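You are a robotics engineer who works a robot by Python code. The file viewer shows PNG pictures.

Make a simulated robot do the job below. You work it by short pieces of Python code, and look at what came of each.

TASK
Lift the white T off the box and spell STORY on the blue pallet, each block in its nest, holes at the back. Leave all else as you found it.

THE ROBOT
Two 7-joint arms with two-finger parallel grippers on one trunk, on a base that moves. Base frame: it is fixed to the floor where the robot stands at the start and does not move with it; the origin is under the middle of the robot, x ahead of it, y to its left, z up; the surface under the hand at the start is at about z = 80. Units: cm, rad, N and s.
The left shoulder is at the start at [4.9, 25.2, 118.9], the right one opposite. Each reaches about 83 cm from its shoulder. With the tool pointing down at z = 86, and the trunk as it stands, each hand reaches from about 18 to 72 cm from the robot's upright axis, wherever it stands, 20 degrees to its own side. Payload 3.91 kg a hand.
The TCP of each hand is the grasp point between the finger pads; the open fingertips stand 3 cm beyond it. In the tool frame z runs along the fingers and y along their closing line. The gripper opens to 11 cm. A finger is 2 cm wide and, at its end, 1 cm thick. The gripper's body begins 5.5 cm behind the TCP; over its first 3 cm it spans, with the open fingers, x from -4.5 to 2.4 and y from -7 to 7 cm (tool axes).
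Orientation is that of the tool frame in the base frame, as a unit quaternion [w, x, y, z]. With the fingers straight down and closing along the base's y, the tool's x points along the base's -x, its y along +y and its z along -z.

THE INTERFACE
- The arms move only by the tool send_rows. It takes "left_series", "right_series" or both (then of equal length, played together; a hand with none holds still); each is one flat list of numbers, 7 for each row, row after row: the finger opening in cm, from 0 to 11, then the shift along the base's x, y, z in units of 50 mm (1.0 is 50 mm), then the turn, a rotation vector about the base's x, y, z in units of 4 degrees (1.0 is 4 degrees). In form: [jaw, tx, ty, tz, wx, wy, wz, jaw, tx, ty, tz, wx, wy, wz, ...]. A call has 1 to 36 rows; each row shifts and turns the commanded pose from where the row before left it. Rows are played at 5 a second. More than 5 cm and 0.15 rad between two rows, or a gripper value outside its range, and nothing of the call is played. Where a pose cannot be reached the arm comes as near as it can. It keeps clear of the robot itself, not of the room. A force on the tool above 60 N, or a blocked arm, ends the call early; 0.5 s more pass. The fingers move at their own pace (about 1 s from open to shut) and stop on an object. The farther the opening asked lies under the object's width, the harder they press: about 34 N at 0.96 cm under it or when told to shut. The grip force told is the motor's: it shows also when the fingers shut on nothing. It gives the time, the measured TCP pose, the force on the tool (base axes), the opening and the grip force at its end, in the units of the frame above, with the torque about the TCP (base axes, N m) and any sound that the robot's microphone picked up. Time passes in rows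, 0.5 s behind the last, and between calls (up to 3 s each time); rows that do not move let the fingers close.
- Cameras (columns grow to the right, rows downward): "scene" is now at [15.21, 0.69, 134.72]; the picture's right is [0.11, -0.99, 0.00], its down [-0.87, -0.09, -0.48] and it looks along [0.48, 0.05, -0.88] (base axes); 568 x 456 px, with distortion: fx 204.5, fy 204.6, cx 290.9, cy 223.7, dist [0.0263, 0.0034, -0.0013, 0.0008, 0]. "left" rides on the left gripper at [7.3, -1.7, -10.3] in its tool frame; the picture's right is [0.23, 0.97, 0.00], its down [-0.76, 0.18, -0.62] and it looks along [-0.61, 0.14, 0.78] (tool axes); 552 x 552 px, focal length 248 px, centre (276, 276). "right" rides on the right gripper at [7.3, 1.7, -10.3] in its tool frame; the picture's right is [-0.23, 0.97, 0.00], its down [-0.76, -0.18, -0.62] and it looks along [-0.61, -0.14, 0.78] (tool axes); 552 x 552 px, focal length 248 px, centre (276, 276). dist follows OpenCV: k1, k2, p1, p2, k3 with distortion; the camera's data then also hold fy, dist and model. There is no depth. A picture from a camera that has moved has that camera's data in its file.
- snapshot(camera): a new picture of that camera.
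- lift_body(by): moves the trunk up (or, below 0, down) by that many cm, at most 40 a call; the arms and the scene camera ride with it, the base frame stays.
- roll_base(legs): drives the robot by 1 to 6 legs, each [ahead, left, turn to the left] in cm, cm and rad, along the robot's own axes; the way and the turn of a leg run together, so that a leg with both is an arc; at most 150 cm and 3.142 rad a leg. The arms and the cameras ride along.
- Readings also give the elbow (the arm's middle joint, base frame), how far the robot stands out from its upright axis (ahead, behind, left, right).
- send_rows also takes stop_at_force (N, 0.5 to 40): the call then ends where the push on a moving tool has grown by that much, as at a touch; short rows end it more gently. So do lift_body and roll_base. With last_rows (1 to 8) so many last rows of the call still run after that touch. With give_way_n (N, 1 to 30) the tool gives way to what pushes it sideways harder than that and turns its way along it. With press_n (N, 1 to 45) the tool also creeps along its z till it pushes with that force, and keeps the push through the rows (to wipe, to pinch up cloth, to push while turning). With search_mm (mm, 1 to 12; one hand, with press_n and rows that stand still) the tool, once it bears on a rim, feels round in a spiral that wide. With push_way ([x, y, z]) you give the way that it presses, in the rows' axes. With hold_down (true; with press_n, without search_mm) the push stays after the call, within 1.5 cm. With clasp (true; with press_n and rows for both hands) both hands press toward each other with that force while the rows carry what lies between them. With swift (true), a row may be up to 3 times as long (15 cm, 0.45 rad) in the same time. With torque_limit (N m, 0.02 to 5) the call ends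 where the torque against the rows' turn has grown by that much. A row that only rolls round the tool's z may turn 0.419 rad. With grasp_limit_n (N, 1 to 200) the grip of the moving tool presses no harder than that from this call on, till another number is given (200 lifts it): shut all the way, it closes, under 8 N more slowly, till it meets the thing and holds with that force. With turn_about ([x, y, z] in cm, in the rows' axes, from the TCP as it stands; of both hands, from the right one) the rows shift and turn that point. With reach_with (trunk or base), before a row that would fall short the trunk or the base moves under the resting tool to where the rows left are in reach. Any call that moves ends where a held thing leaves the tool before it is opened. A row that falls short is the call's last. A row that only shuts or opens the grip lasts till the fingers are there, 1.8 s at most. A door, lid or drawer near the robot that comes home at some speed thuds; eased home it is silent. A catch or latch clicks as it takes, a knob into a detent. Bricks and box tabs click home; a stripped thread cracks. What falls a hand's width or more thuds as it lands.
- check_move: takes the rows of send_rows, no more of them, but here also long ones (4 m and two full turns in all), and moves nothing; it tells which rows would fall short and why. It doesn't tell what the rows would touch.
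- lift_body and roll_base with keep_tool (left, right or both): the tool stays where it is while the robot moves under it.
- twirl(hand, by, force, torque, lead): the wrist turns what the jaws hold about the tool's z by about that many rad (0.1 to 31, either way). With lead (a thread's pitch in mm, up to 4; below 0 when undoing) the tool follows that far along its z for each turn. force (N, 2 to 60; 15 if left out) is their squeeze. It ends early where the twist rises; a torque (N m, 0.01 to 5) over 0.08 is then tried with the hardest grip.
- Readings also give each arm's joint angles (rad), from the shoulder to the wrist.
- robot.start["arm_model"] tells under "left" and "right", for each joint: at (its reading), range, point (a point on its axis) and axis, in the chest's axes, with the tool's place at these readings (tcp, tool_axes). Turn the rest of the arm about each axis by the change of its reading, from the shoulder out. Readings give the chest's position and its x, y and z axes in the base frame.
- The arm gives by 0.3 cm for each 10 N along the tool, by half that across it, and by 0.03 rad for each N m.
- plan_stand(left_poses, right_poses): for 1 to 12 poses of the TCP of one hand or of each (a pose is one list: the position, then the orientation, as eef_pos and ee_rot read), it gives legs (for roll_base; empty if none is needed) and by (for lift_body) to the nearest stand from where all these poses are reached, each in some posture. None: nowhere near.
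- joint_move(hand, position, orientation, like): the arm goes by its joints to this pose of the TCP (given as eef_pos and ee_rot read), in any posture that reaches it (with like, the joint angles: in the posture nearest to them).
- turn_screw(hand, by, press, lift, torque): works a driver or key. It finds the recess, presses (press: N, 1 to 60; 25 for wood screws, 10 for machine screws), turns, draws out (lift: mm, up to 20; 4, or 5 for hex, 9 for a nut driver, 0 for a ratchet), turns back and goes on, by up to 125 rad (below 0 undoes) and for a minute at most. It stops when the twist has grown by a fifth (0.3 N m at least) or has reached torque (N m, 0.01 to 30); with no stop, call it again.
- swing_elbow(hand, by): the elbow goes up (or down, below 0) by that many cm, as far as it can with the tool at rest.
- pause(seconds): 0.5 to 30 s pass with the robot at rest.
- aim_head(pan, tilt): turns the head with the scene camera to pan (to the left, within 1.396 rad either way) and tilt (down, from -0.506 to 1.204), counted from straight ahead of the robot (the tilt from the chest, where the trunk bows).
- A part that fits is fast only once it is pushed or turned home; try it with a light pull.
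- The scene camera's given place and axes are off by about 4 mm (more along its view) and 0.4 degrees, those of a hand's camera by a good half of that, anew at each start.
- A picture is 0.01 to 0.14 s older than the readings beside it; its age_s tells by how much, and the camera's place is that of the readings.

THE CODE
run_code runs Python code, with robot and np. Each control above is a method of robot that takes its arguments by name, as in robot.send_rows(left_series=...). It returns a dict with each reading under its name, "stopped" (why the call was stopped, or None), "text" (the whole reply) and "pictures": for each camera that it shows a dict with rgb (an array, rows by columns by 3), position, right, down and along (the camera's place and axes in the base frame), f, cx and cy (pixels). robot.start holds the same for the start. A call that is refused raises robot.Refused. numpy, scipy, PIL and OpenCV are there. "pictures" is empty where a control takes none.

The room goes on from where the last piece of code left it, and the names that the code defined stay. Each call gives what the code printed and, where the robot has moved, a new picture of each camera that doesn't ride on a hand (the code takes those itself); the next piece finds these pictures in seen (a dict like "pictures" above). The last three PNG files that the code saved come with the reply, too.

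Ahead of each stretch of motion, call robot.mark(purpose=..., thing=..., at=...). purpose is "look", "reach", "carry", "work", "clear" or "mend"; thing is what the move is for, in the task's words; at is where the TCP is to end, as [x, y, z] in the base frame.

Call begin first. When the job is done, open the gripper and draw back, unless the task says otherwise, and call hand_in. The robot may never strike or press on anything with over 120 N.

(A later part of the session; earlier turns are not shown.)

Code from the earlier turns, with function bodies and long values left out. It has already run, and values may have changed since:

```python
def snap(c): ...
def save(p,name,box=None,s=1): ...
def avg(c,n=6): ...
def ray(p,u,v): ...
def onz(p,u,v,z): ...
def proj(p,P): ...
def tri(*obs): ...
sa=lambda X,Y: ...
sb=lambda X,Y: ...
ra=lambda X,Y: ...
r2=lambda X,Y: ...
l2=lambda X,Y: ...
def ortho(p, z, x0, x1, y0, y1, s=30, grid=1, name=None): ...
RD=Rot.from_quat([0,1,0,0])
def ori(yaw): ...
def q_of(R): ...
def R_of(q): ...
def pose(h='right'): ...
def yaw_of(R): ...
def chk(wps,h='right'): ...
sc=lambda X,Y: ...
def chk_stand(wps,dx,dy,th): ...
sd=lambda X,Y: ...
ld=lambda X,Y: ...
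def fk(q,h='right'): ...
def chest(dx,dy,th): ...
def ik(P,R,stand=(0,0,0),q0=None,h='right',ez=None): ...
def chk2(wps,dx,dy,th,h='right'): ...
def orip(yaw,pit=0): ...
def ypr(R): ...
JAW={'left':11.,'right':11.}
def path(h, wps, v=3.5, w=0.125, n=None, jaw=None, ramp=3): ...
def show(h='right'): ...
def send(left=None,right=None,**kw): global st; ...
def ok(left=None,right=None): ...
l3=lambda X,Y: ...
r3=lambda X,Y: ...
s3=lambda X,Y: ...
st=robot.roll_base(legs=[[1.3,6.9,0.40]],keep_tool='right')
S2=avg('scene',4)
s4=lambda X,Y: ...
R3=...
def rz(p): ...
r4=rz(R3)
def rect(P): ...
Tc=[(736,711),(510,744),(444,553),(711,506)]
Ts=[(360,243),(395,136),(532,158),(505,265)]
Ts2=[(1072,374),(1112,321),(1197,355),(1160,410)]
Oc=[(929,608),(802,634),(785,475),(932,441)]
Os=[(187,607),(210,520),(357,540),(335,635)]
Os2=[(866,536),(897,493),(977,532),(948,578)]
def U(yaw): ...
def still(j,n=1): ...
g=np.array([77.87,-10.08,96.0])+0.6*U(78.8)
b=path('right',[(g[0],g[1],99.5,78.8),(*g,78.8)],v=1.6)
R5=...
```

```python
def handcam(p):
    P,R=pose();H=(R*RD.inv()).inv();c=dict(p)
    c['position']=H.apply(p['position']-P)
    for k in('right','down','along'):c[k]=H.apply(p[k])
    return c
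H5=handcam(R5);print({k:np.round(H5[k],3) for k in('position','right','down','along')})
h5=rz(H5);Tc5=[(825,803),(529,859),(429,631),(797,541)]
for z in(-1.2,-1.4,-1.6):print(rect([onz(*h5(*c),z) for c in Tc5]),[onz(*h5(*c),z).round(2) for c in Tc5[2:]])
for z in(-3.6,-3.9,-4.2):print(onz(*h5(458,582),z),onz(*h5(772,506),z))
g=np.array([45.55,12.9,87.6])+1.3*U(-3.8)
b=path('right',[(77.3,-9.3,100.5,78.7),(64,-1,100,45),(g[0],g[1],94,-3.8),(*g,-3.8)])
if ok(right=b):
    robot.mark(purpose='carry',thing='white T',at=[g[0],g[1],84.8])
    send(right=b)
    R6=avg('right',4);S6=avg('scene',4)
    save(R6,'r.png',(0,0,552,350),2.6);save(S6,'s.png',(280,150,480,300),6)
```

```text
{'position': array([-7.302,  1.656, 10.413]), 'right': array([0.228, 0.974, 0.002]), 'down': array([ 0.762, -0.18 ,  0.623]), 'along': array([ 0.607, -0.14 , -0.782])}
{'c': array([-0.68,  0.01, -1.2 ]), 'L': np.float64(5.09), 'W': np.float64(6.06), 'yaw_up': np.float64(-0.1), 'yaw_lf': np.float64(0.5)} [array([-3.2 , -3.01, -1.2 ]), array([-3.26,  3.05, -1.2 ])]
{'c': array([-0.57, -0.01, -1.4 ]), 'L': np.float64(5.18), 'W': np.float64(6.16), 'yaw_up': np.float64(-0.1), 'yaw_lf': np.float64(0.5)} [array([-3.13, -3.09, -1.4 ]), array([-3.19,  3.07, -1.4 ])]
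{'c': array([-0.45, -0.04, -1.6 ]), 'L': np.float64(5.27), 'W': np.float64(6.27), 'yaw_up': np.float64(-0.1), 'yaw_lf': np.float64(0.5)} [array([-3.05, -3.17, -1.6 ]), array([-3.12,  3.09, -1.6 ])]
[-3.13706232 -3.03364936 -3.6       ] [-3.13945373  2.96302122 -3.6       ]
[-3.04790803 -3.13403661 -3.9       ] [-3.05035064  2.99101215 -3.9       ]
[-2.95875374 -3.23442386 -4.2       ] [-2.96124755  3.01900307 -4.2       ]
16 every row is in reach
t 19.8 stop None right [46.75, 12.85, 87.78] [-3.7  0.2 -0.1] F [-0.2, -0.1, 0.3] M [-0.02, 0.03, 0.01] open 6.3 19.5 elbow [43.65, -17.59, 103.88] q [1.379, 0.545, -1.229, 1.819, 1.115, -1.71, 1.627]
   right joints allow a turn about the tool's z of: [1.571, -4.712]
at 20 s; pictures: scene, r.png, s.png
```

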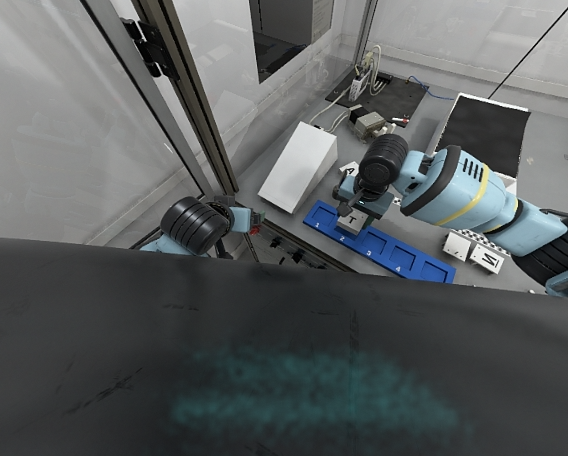

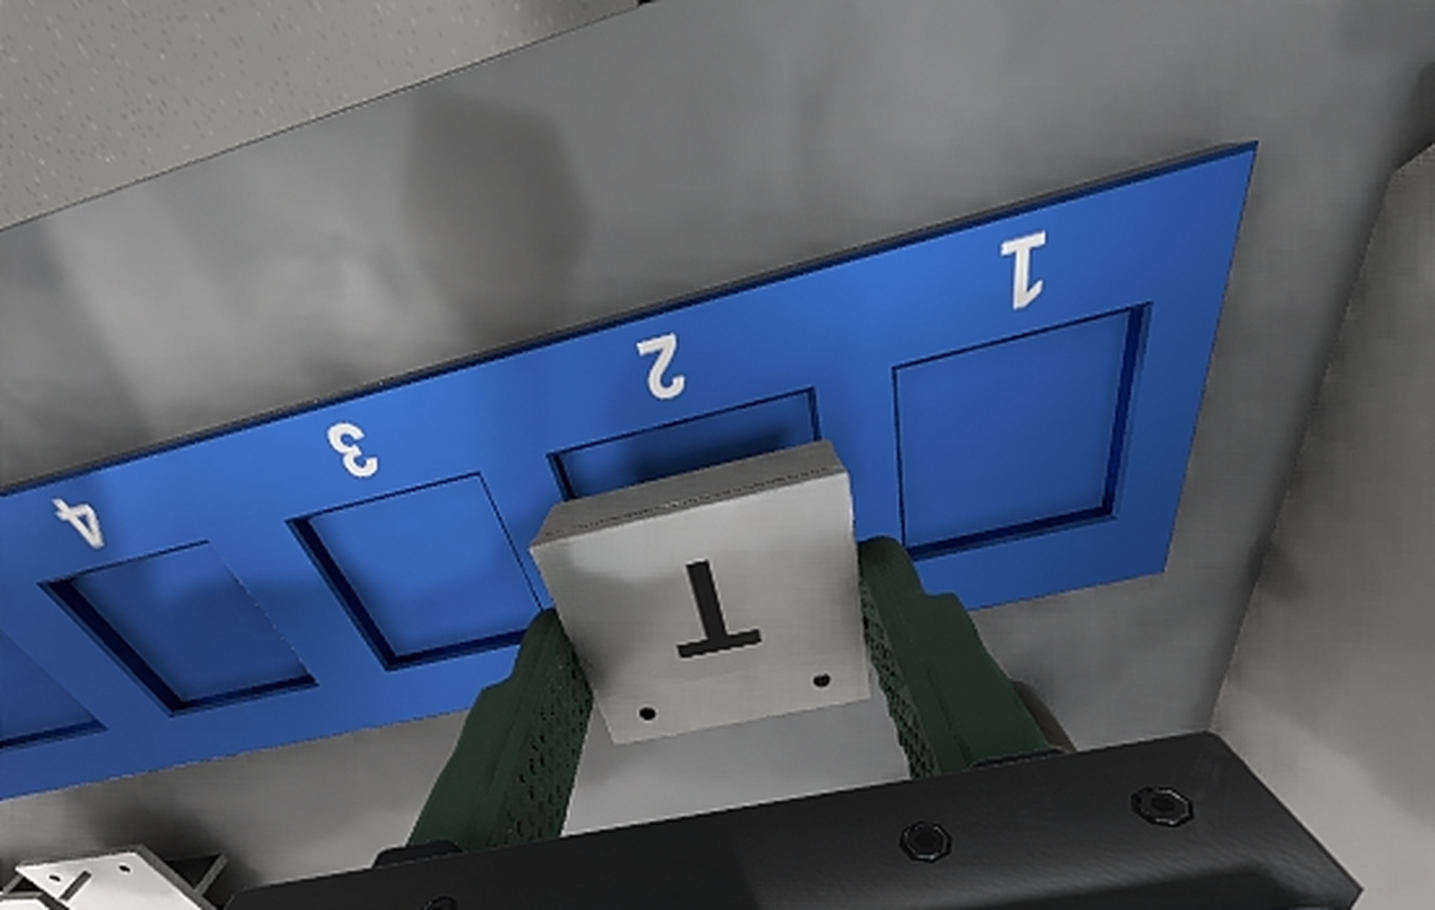

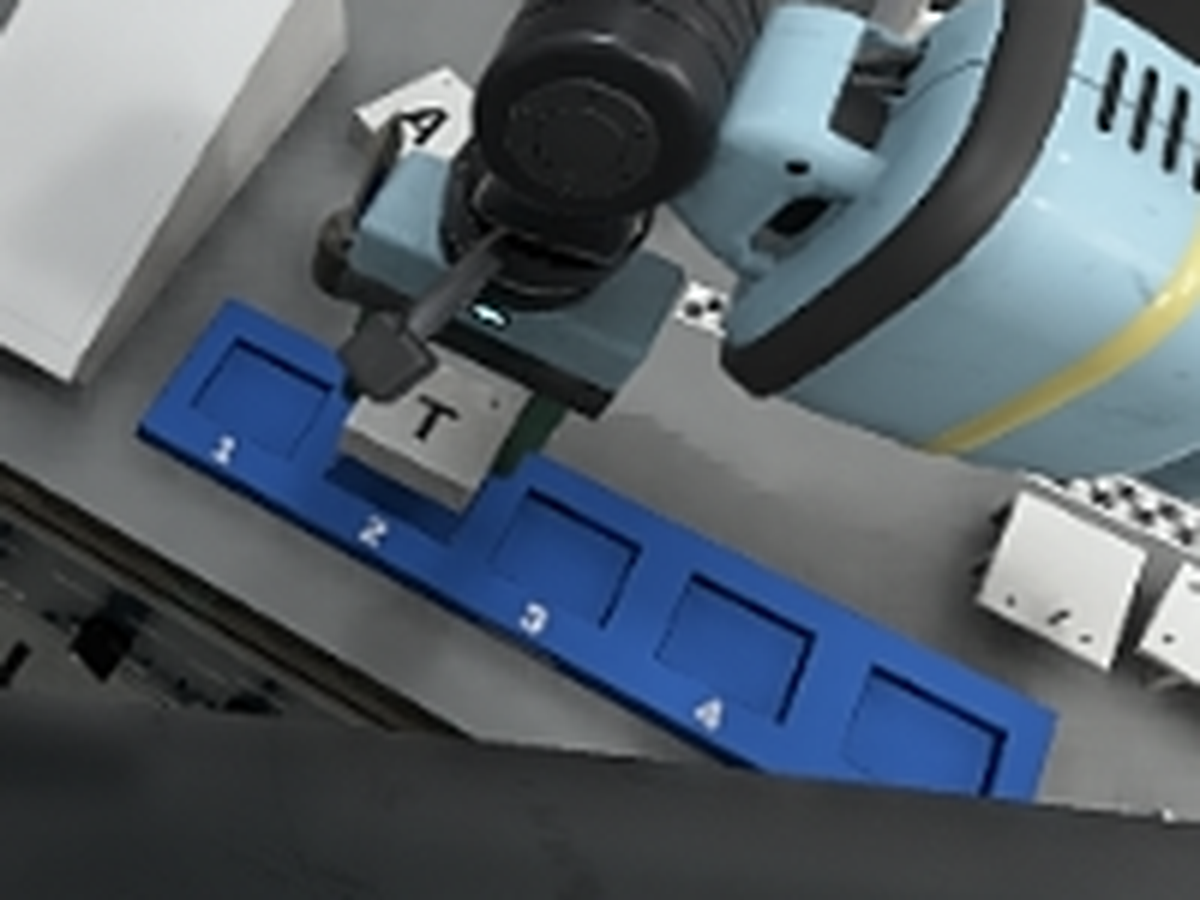

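```python
def rf(p): return lambda X,Y:(p,X/2.6-.5,Y/2.6-.5)
r6=rf(R6)
pts={'1FL':(1153,301),'1FR':(892,367),'1BL':(1115,518),'2FL':(815,387),'2FR':(547,454),'3FL':(482,472),'3FR':(286,520),'3BR':(387,671),'4FL':(208,541),'4FR':(37,583),'4BR':(171,716),'4BL':(319,686),'5BL':(107,730),'PBL':(1165,571)}
for z in (81.4,81.6):print(z,{k:onz(*r6(*v),z)[:2].round(2).tolist() for k,v in pts.items()})
print(tri(r6(171,716),r2(742,137)),tri(r6(319,686),r2(910,103)),tri(r6(107,730),r2(675,153),r3(1072,132)),tri(r6(171,716),r3(1001,259)))
print(tri(r6(1165,571),l2(439,285)),tri(r6(1153,301),l2(429,132)),tri(r6(547,454),l2(124,16)))
print('foot',[onz(*r6(*c),87.78-4.0).round(2) for c in [(829,439),(553,505)]])
ortho(R6,81.5,39,52,-2,26,50,1,'o.png')
save(R6,'r.png',(190,100,460,240),5.4)
```

```text
81.4 {'1FL': [43.99, 23.72], '1FR': [43.62, 18.08], '1BL': [48.96, 23.3], '2FL': [43.51, 16.29], '2FR': [43.05, 9.55], '3FL': [42.97, 7.76], '3FR': [42.56, 2.11], '3BR': [47.56, 1.76], '4FL': [42.43, -0.34], '4FR': [42.02, -5.97], '4BR': [47.02, -6.2], '4BL': [47.42, -0.68], '5BL': [46.88, -8.76], 'PBL': [51.01, 24.76]}
81.6 {'1FL': [43.94, 23.62], '1FR': [43.57, 18.05], '1BL': [48.85, 23.2], '2FL': [43.47, 16.27], '2FR': [43.01, 9.62], '3FL': [42.93, 7.85], '3FR': [42.52, 2.26], '3BR': [47.46, 1.92], '4FL': [42.39, -0.16], '4FR': [42.0, -5.72], '4BR': [46.94, -5.94], '4BL': [47.33, -0.49], '5BL': [46.79, -8.47], 'PBL': [50.87, 24.64]}
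(array([47.03, -6.3 , 81.32]), [0.03, 0.03]) (array([47.42, -0.71, 81.36]), [0.02, 0.02]) (array([45.42, -8.84, 82.49]), [1.59, 1.45, 2.84]) (array([47.17, -6.28, 81.31]), [0.11, 0.11])
(array([51.1 , 24.92, 81.16]), [0.07, 0.07]) (array([44.05, 23.84, 81.17]), [0.0, 0.0]) (array([43.16,  9.33, 80.61]), [0.06, 0.06])
foot [array([44.03, 16.2 , 83.78]), array([43.61,  9.97, 83.78])]
at 20 s; pictures: o.png, r.png
```

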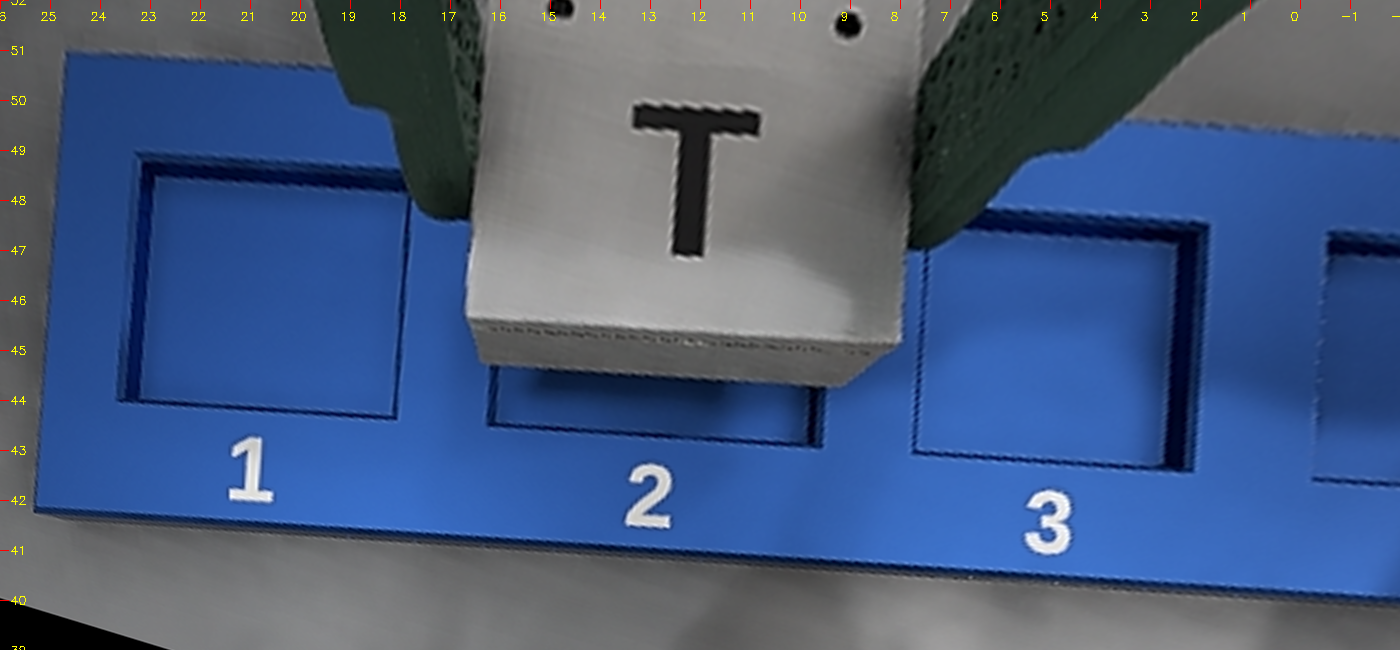

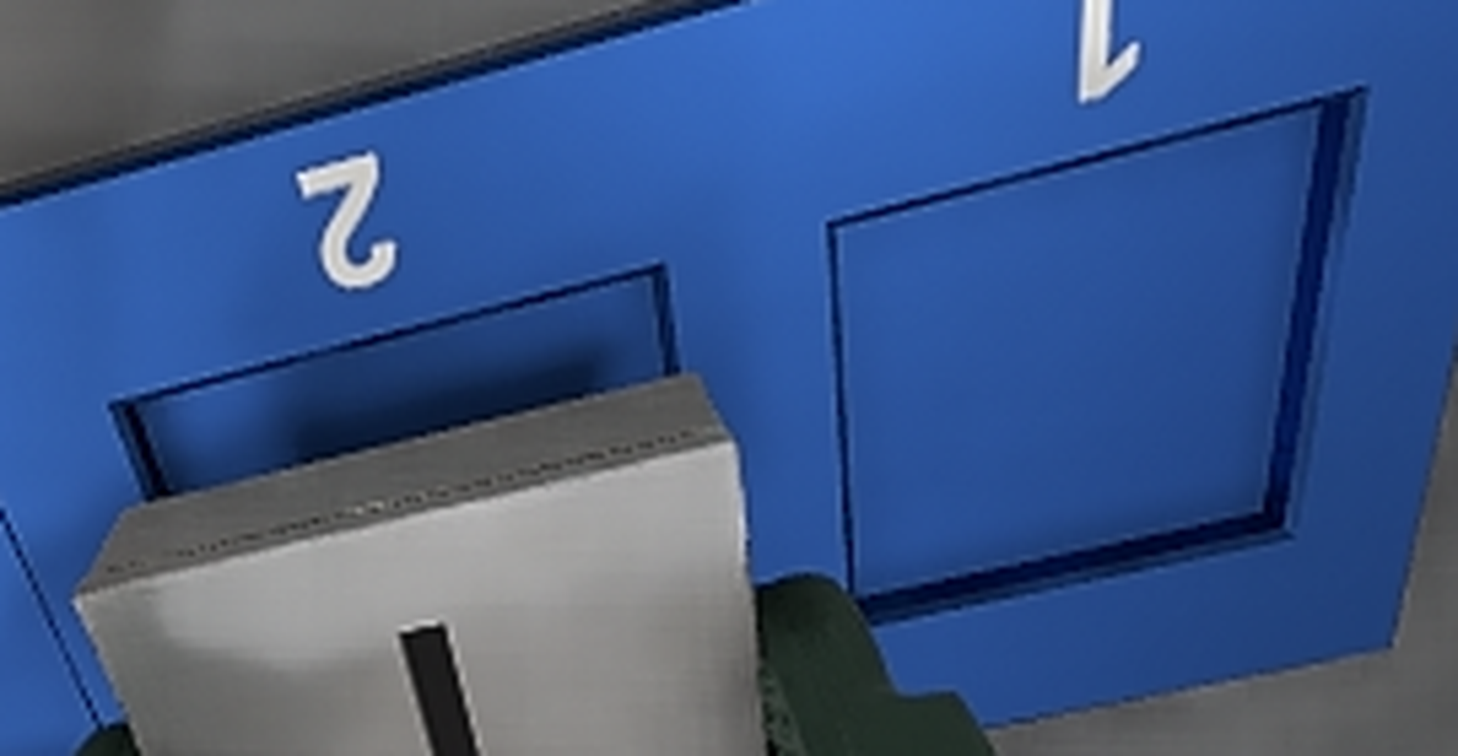

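```python
def rel(steps,jaw=None):
    j=JAW['right'] if jaw is None else jaw
    return np.array([[j,s[0]/5,s[1]/5,s[2]/5,0,0,(s[3] if len(s)>3 else 0)/4] for s in steps])
robot.mark(purpose='carry',thing='white T',at=[46.43,12.68,84.7])
send(right=rel([(-.16,-.09,-.5),(-.16,-.08,-.6),(0,0,-.6),(0,0,-.4),(0,0,-.3),(0,0,-.25),(0,0,-.2),(0,0,-.15),(0,0,-.15),(0,0,-.15)]),stop_at_force=4)
R7=avg('right',4);S7=avg('scene',4)
save(R7,'r.png',(0,0,552,350),2.6);save(S7,'s.png',(280,150,480,300),6)
```

```text
t 22.2 stop stopped in row 9 (right hand): the force on the tool changed by as much as was asked; the commanded pose now lies on the row's line, as far along as the tool got right [46.56, 12.61, 84.89] [-3.7  0.1  0. ] F [1.0, 0.4, 0.8] M [0.03, 0.03, -0.03] open 6.3 19.3 elbow [43.16, -18.12, 102.78] q [1.349, 0.552, -1.267, 1.801, 1.079, -1.649, 1.62]
   right joints allow a turn about the tool's z of: [1.571, -4.712]
   stopped in row 9 (right hand): the force on the tool changed by as much as was asked; the commanded pose now lies on the row's line, as far along as the tool got
at 22 s; pictures: scene, r.png, s.png
```

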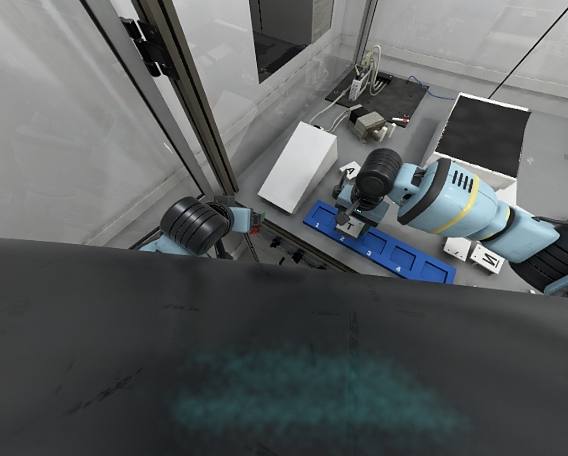

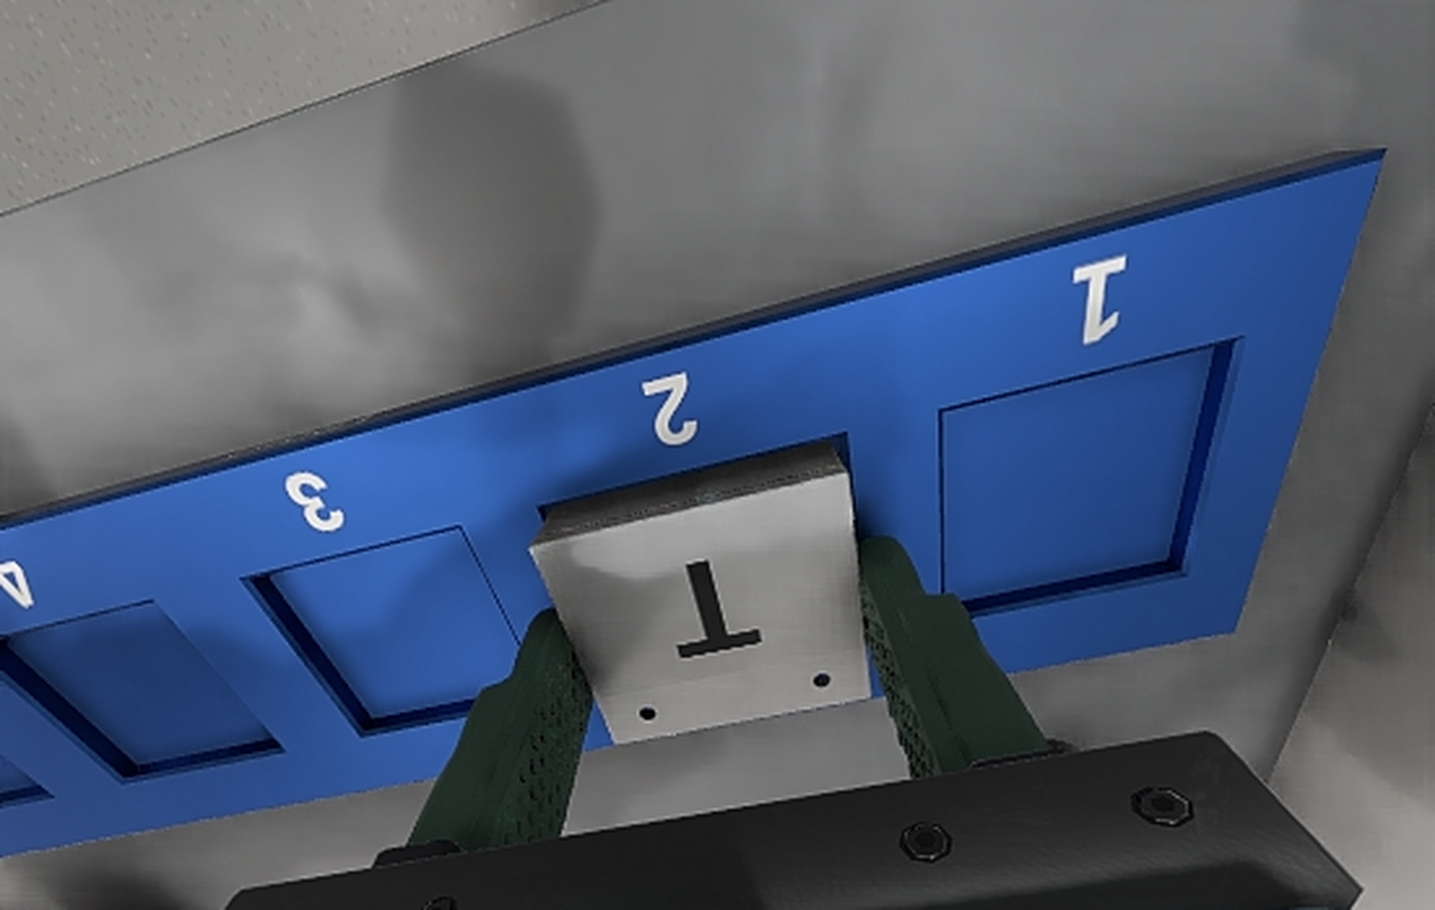

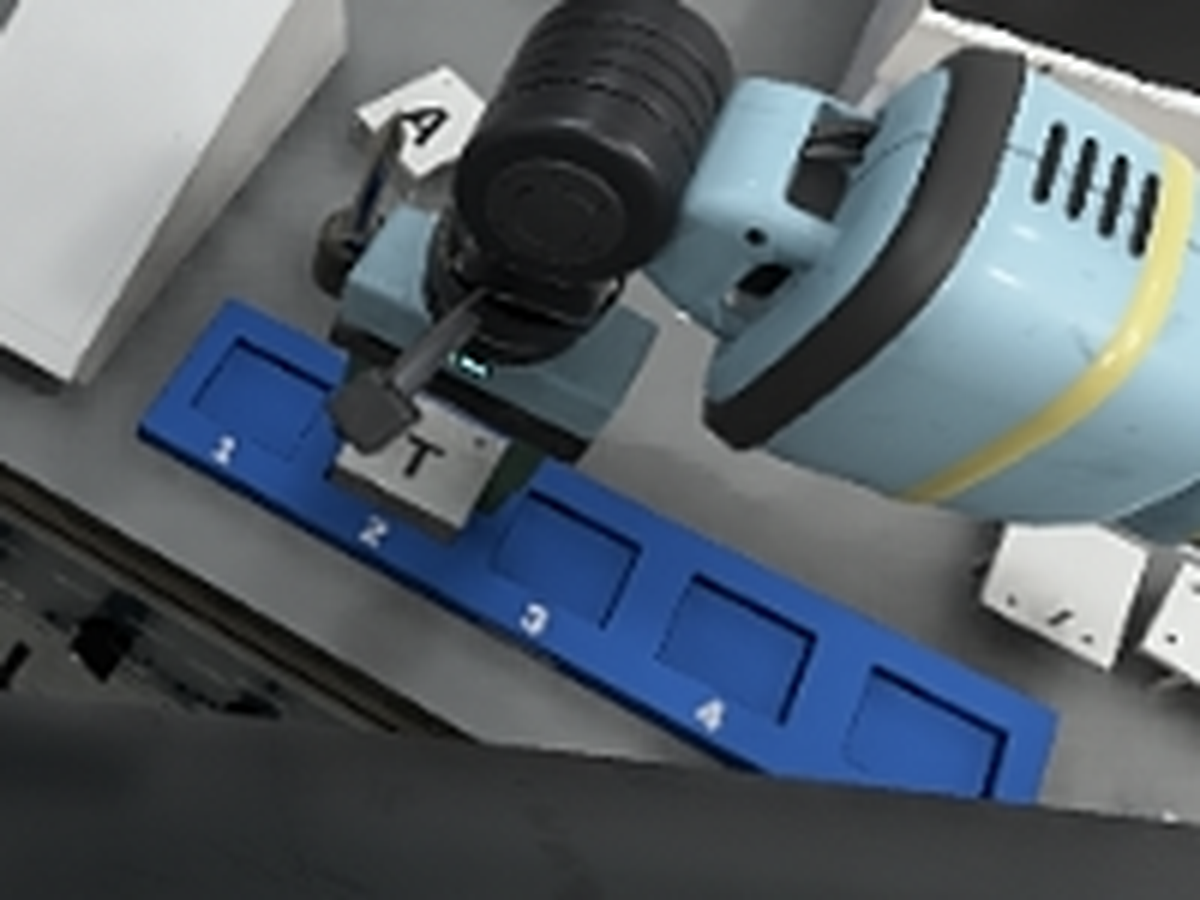

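```python
robot.mark(purpose='clear',thing='white T',at=[46.56,12.61,84.9])
send(right=still(8.5))
gO=np.array([69.73,-5.21,0])-1.4*U(-8.5)
p,_=pose()
b=path('right',[(p[0],p[1],91.5,-3.7),(58,1,92,-7),(gO[0],gO[1],89.5,-8.5)])
if ok(right=b):
    robot.mark(purpose='reach',thing='O block',at=[gO[0],gO[1],84.3])
    send(right=b)
    R8=avg('right',4);S8=avg('scene',4)
    save(R8,'r.png',(0,0,552,350),2.6);save(S8,'s.png',(290,90,530,290),5)
```

```text
t 22.8 stop None right [46.63, 12.5, 84.86] [-3.7  0.1  0. ] F [0.2, 0.4, -0.6] M [0.05, 0.0, 0.03] open 8.52 0.1 elbow [43.16, -18.12, 102.78] q [1.347, 0.553, -1.267, 1.803, 1.079, -1.649, 1.618]
   right joints allow a turn about the tool's z of: [1.571, -4.712]
12 every row is in reach
t 25.6 stop None right [68.2, -5.03, 89.6] [-8.5 -0.   0.2] F [-0.5, -0.2, -0.6] M [-0.01, 0.02, -0.03] open 8.52 0.0 elbow [44.18, -24.54, 108.67] q [1.485, 0.771, -1.096, 1.225, 1.223, -1.593, 0.922]
   right joints allow a turn about the tool's z of: [2.094, -3.84]
at 26 s; pictures: scene, r.png, s.png
```

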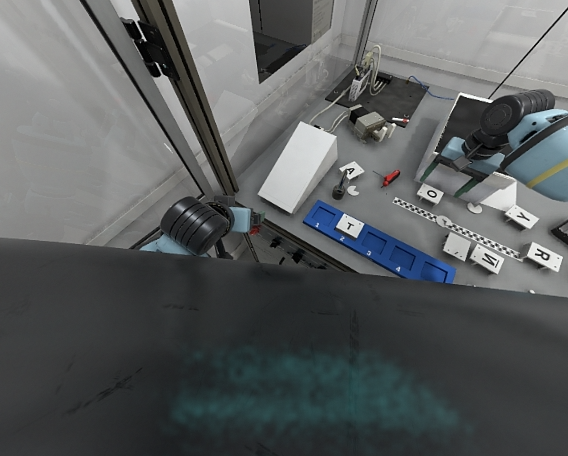

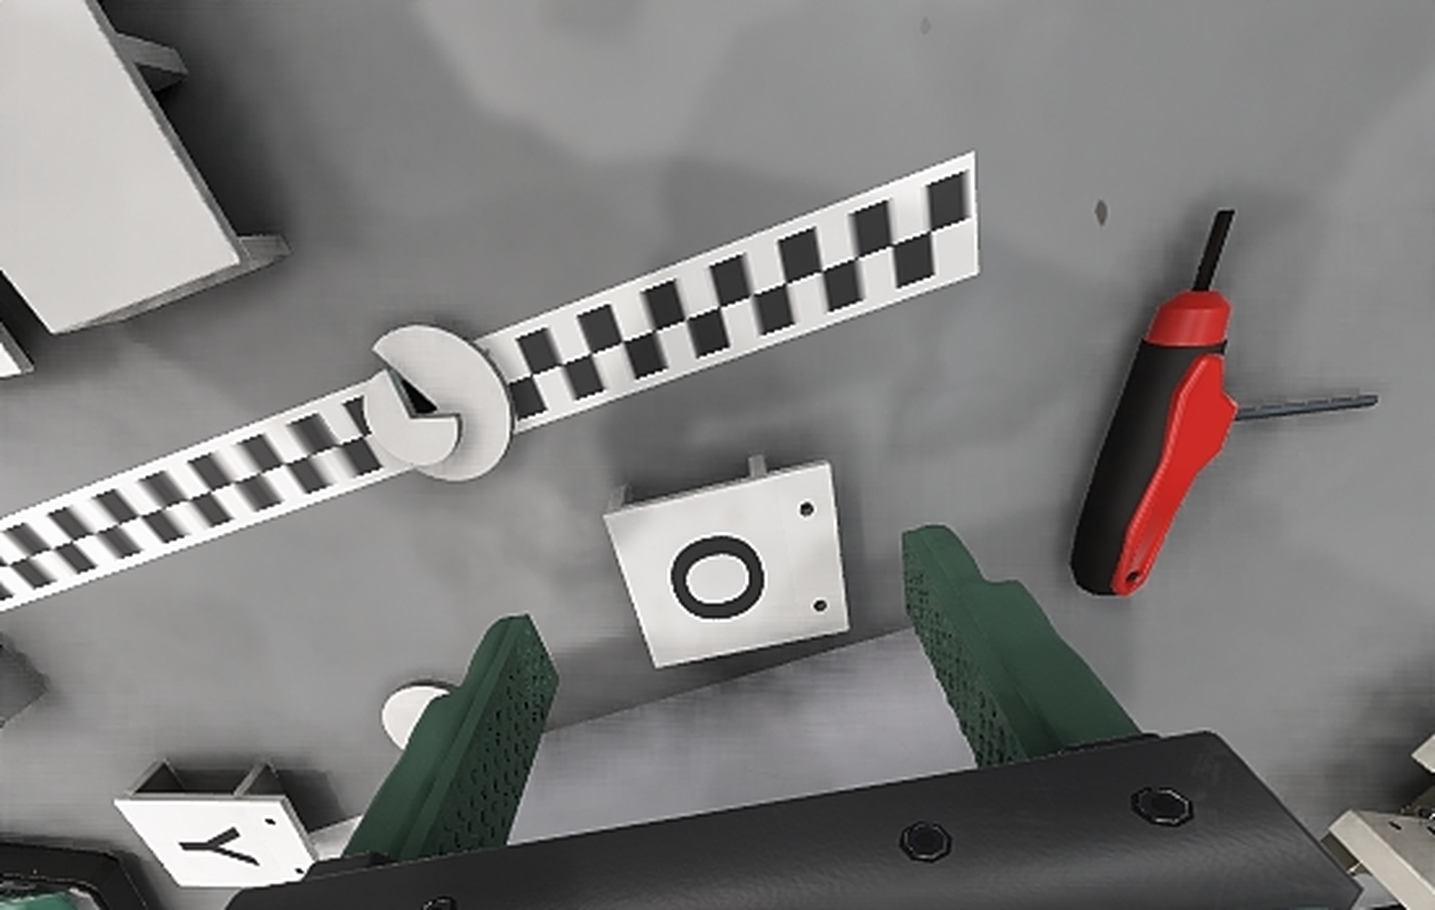

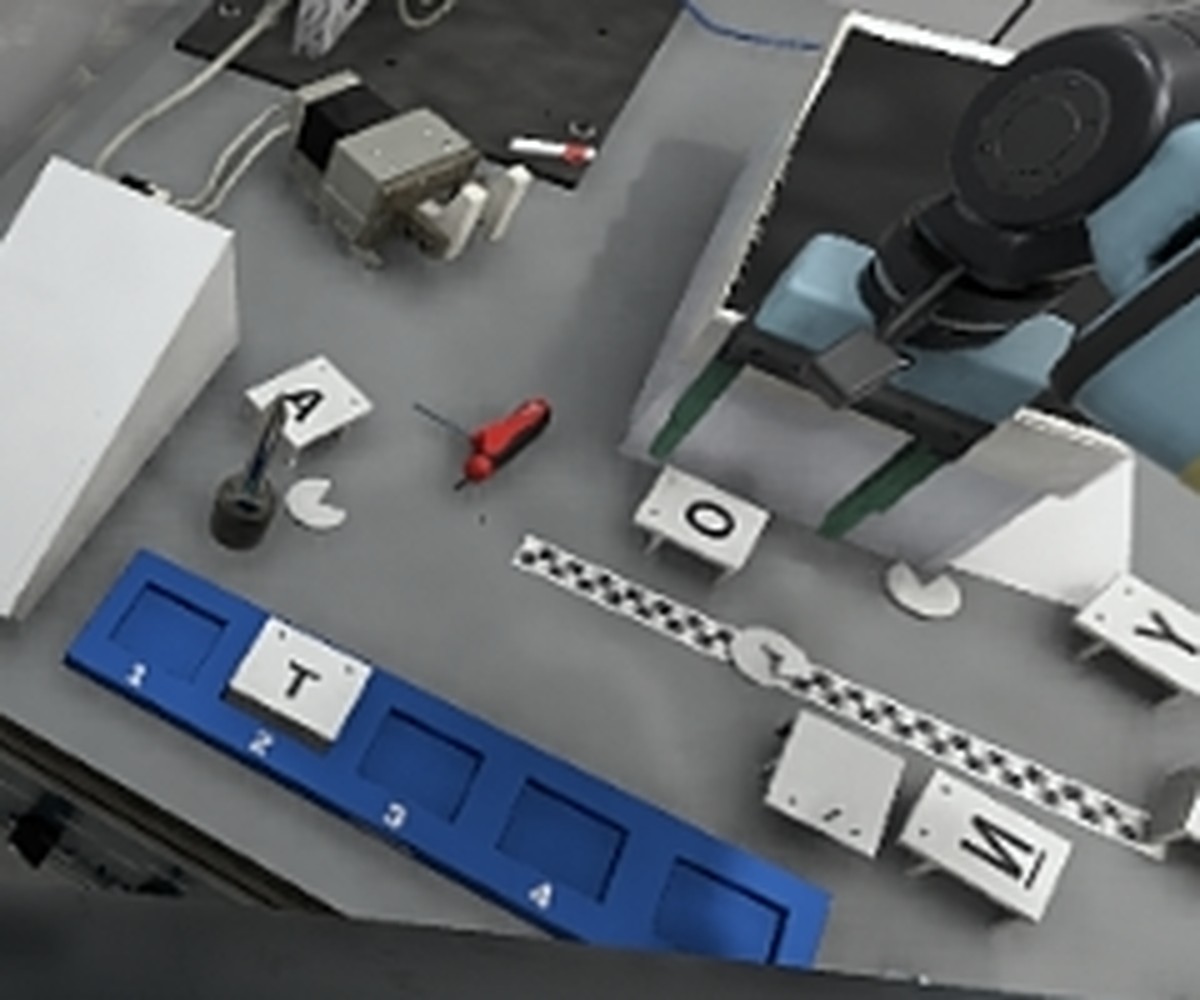

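```python
r8=rf(R8);Oc8=[(829,461),(848,630),(656,667),(603,515)]
print([tri(r8(*a),r4(*b)) for a,b in zip(Oc8,Oc)])
m=rect([onz(*r8(*c),82.45) for c in Oc8]);print(m)
print('box foot',onz(*r8(545,736),79.95),onz(*r8(910,628),79.95))
yw=(m['yaw_up']+m['yaw_lf'])/2-90
g=m['c']-1.4*U(yw);g[2]=84.15
b=path('right',[(g[0],g[1],87.5,yw),(*g,yw)],v=1.6)
if np.linalg.norm(g[:2]-gO[:2])<.6 and ok(right=b):
    robot.mark(purpose='reach',thing='O block',at=g.round(2).tolist())
    send(right=b,stop_at_force=4)
    if not st['stopped']: send(right=still(0))
    R9=avg('right',4);S9=avg('scene',4)
    save(R9,'r.png',(60,0,500,350),3);save(S9,'s.png',(380,80,548,260),6)
```

```text
[(array([67.5 , -1.4 , 81.84]), [0.02, 0.02]), (array([72.72, -2.26, 82.02]), [0.02, 0.02]), (array([71.8 , -8.58, 81.93]), [0.02, 0.02]), (array([66.54, -7.78, 81.94]), [0.01, 0.01])]
{'c': array([69.4 , -4.94, 82.45]), 'L': np.float64(6.23), 'W': np.float64(5.19), 'yaw_up': np.float64(81.4), 'yaw_lf': np.float64(81.1)}
box foot [ 74.29199224 -14.85002601  79.95      ] [74.763328   -0.20118494 79.95      ]
6 every row is in reach
t 28.3 stop None right [68.05, -4.64, 83.99] [-8.9  0.4 -0.2] F [0.2, 0.2, -1.1] M [-0.04, -0.03, 0.01] open 8.52 0.1 elbow [43.85, -23.52, 106.91] q [1.426, 0.735, -1.143, 1.162, 1.194, -1.484, 0.922]
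   right joints allow a turn about the tool's z of: [2.094, -3.84]
t 29.6 stop None right [68.05, -4.63, 84.0] [-8.9  0.4 -0.3] F [-0.2, 0.1, 0.4] M [0.0, 0.01, 0.01] open 6.31 19.3 elbow [43.85, -23.52, 106.91] q [1.426, 0.735, -1.143, 1.164, 1.194, -1.484, 0.922]
   right joints allow a turn about the tool's z of: [2.094, -3.84]
at 30 s; pictures: scene, r.png, s.png
```

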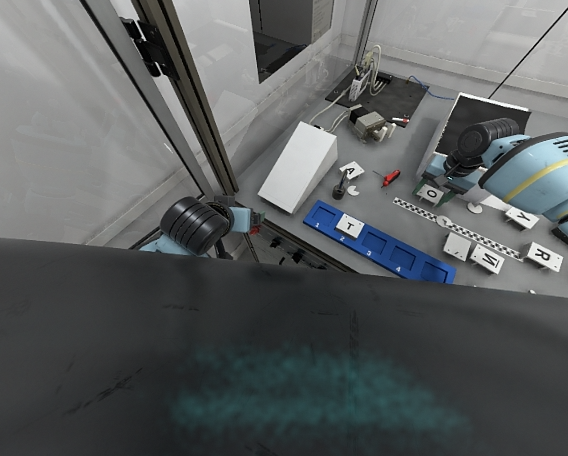

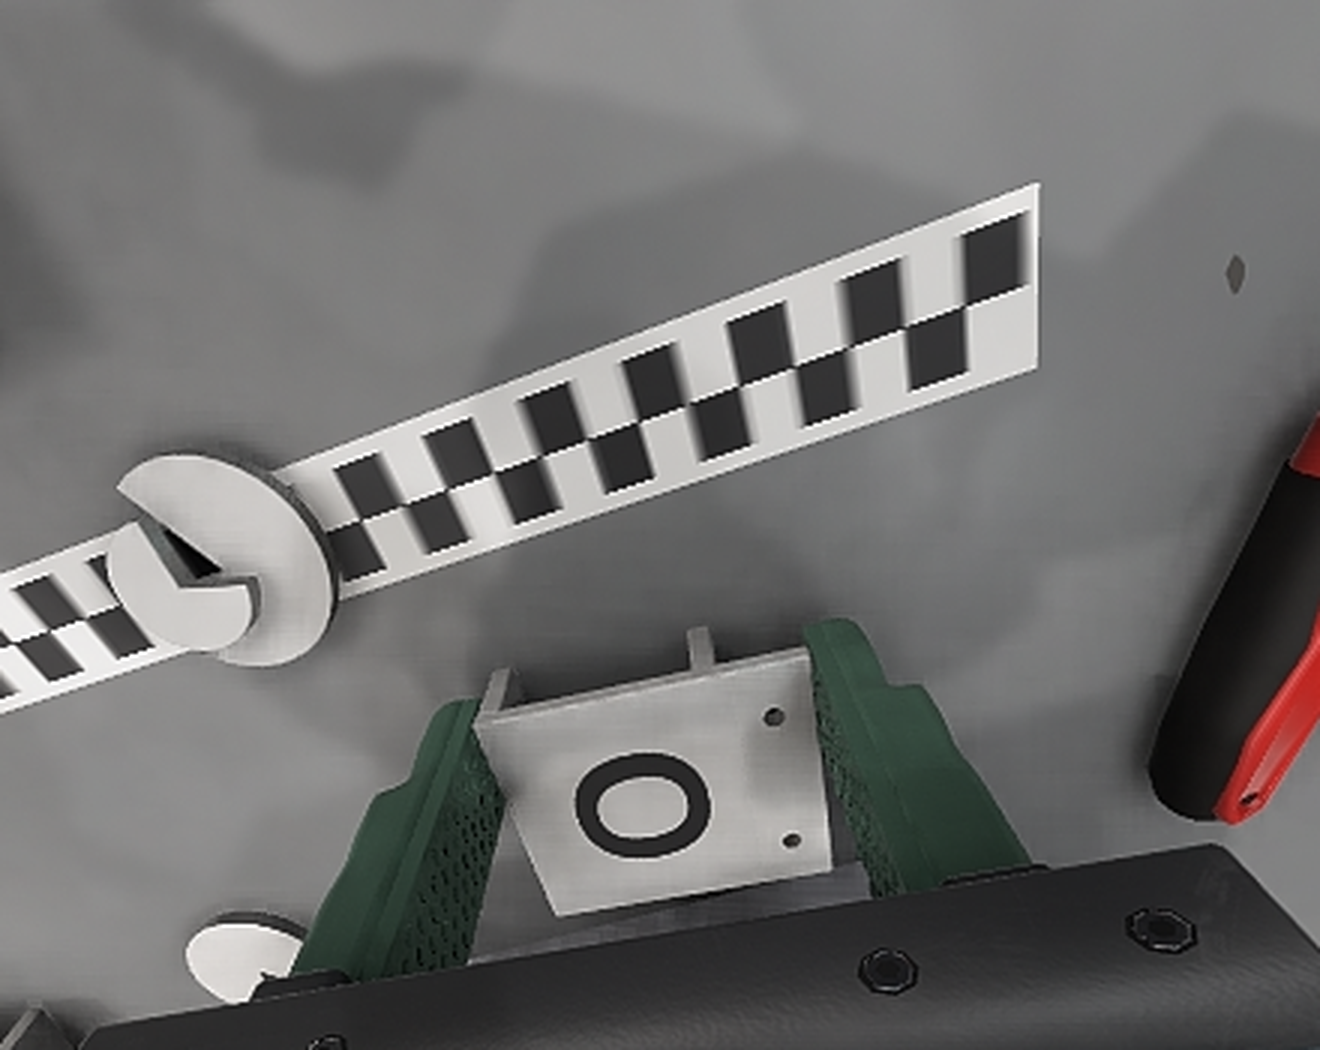

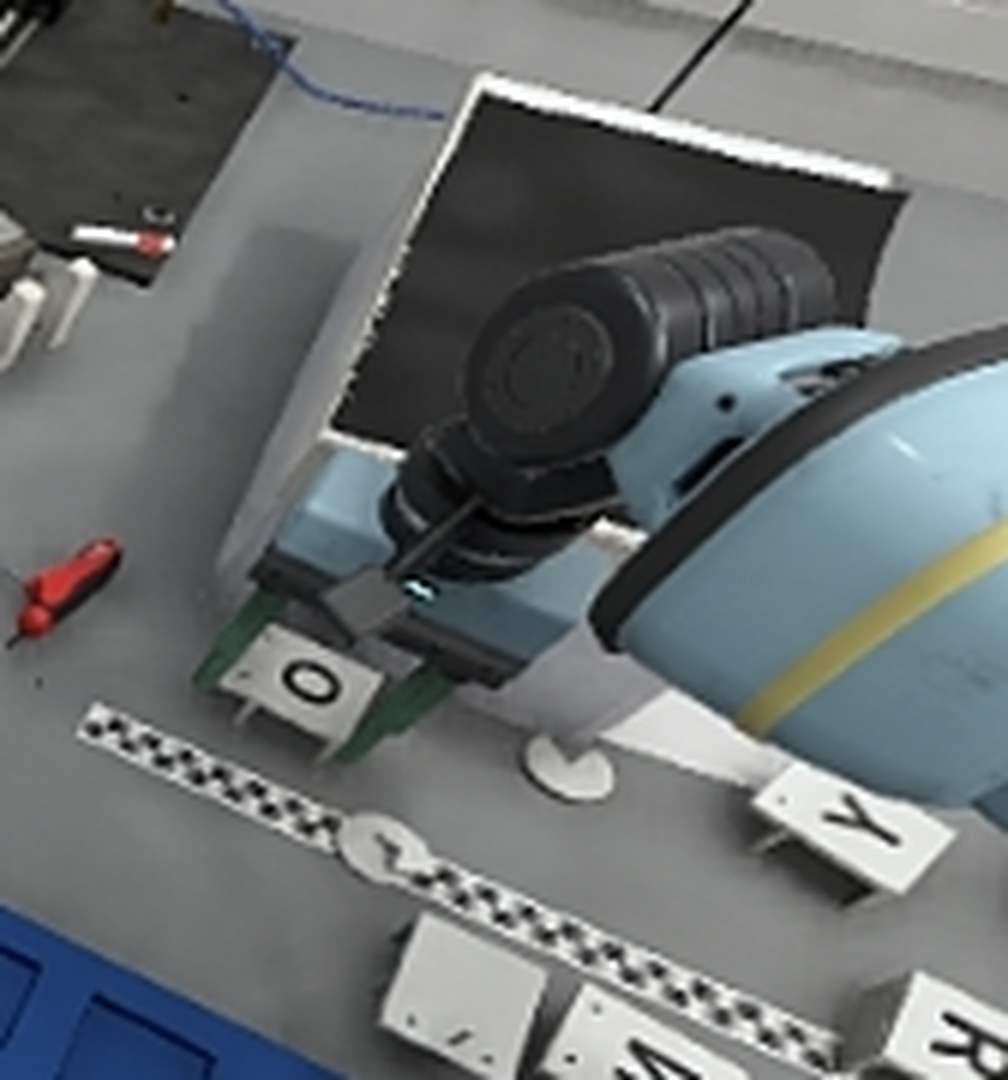

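```python
H9=handcam(R9);h9=rz(H9);Oc9=[(808,655),(832,868),(557,917),(473,727)]
for z in(-1.5,-1.7):print(rect([onz(*h9(*c),z) for c in Oc9]),[onz(*h9(*c),z).round(2) for c in Oc9])
for z in(-4.0,-4.2):print(onz(*h9(494,671),z),onz(*h9(708,627),z))
N={i:np.array([45.24,4.78,0])+(3-i)*8.12*U(86.15) for i in range(1,6)};print(N)
PY=-3.85
# foot centre in hand: along hand-forward 1.4, hand-left -0.9
g=N[3]-1.4*U(PY-90)+0.9*U(PY);g[2]=87.4;print(g)
p,_=pose()
b=path('right',[(p[0]-.6,p[1],89.5,-8.9),(57,1,90.5,-45),(g[0]+.5,g[1],89.8,PY-88),(*g,PY-90)])
ok(right=b);ok(right=np.vstack([b,rel([(0,0,-1.3)]*2)]))
```

```text
{'c': array([ 1.29,  0.17, -1.5 ]), 'L': np.float64(6.19), 'W': np.float64(5.08), 'yaw_up': np.float64(90.4), 'yaw_lf': np.float64(90.1)} [array([-1.26,  3.26, -1.5 ]), array([ 3.8 ,  3.28, -1.5 ]), array([ 3.87, -2.92, -1.5 ]), array([-1.24, -2.93, -1.5 ])]
{'c': array([ 1.44,  0.14, -1.7 ]), 'L': np.float64(6.3), 'W': np.float64(5.17), 'yaw_up': np.float64(90.4), 'yaw_lf': np.float64(90.1)} [array([-1.16,  3.29, -1.7 ]), array([ 3.99,  3.3 , -1.7 ]), array([ 4.05, -3.  , -1.7 ]), array([-1.14, -3.01, -1.7 ])]
[-1.13858657 -2.98328906 -4.        ] [-1.06421718  1.62443649 -4.        ]
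[-1.05197909 -3.05043258 -4.2       ] [-0.97658168  1.62098636 -4.2       ]
{1: array([46.33042865, 20.98335044,  0.        ]), 2: array([45.78521432, 12.88167522,  0.        ]), 3: array([45.24,  4.78,  0.  ]), 4: array([44.69478568, -3.32167522,  0.        ]), 5: array([ 44.14957135, -11.42335044,   0.        ])}
[46.2319714  6.1164104 87.4      ]
15 every row is in reach
17 every row is in reach
at 30 s; pictures: scene
```

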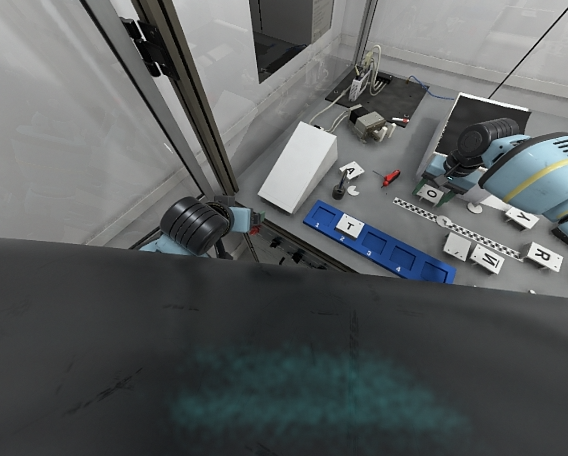

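```python
STAND=(0.0,7.3,23)
g=N[3]-1.45*U(PY-90)+0.72*U(PY);g[2]=87.2
print(ik(np.array([g[0],g[1],84.8]),ori(PY-90),STAND))
b=path('right',[(p[0]-.6,p[1],89.5,-8.9),(57,1,90.5,-45),(g[0]+.5,g[1]-.2,89.8,PY-88),(*g,PY-90.2)])
if ok(right=b):
    robot.mark(purpose='carry',thing='O block',at=[g[0],g[1],84.8])
    send(right=b)
    R10=avg('right',4);S10=avg('scene',4)
    save(R10,'r.png',(60,0,500,350),3);save(S10,'s.png',(290,110,568,300),5)
```

```text
(array([ 0.87,  0.5 , -0.68,  1.97,  0.76, -1.98,  2.89]), array([ 35.1, -20.8,  93.7]), 0.0)
15 every row is in reach
t 33.1 stop None right [46.14, 6.13, 87.08] [-94.1  -0.1   0.1] F [0.0, 0.2, 0.4] M [-0.05, -0.02, -0.03] open 6.31 19.6 elbow [37.72, -22.04, 96.38] q [0.998, 0.579, -0.787, 1.993, 0.901, -1.95, 3.011]
   right joints allow a turn about the tool's z of: [0.0, -6.283]
at 33 s; pictures: scene, r.png, s.png
```

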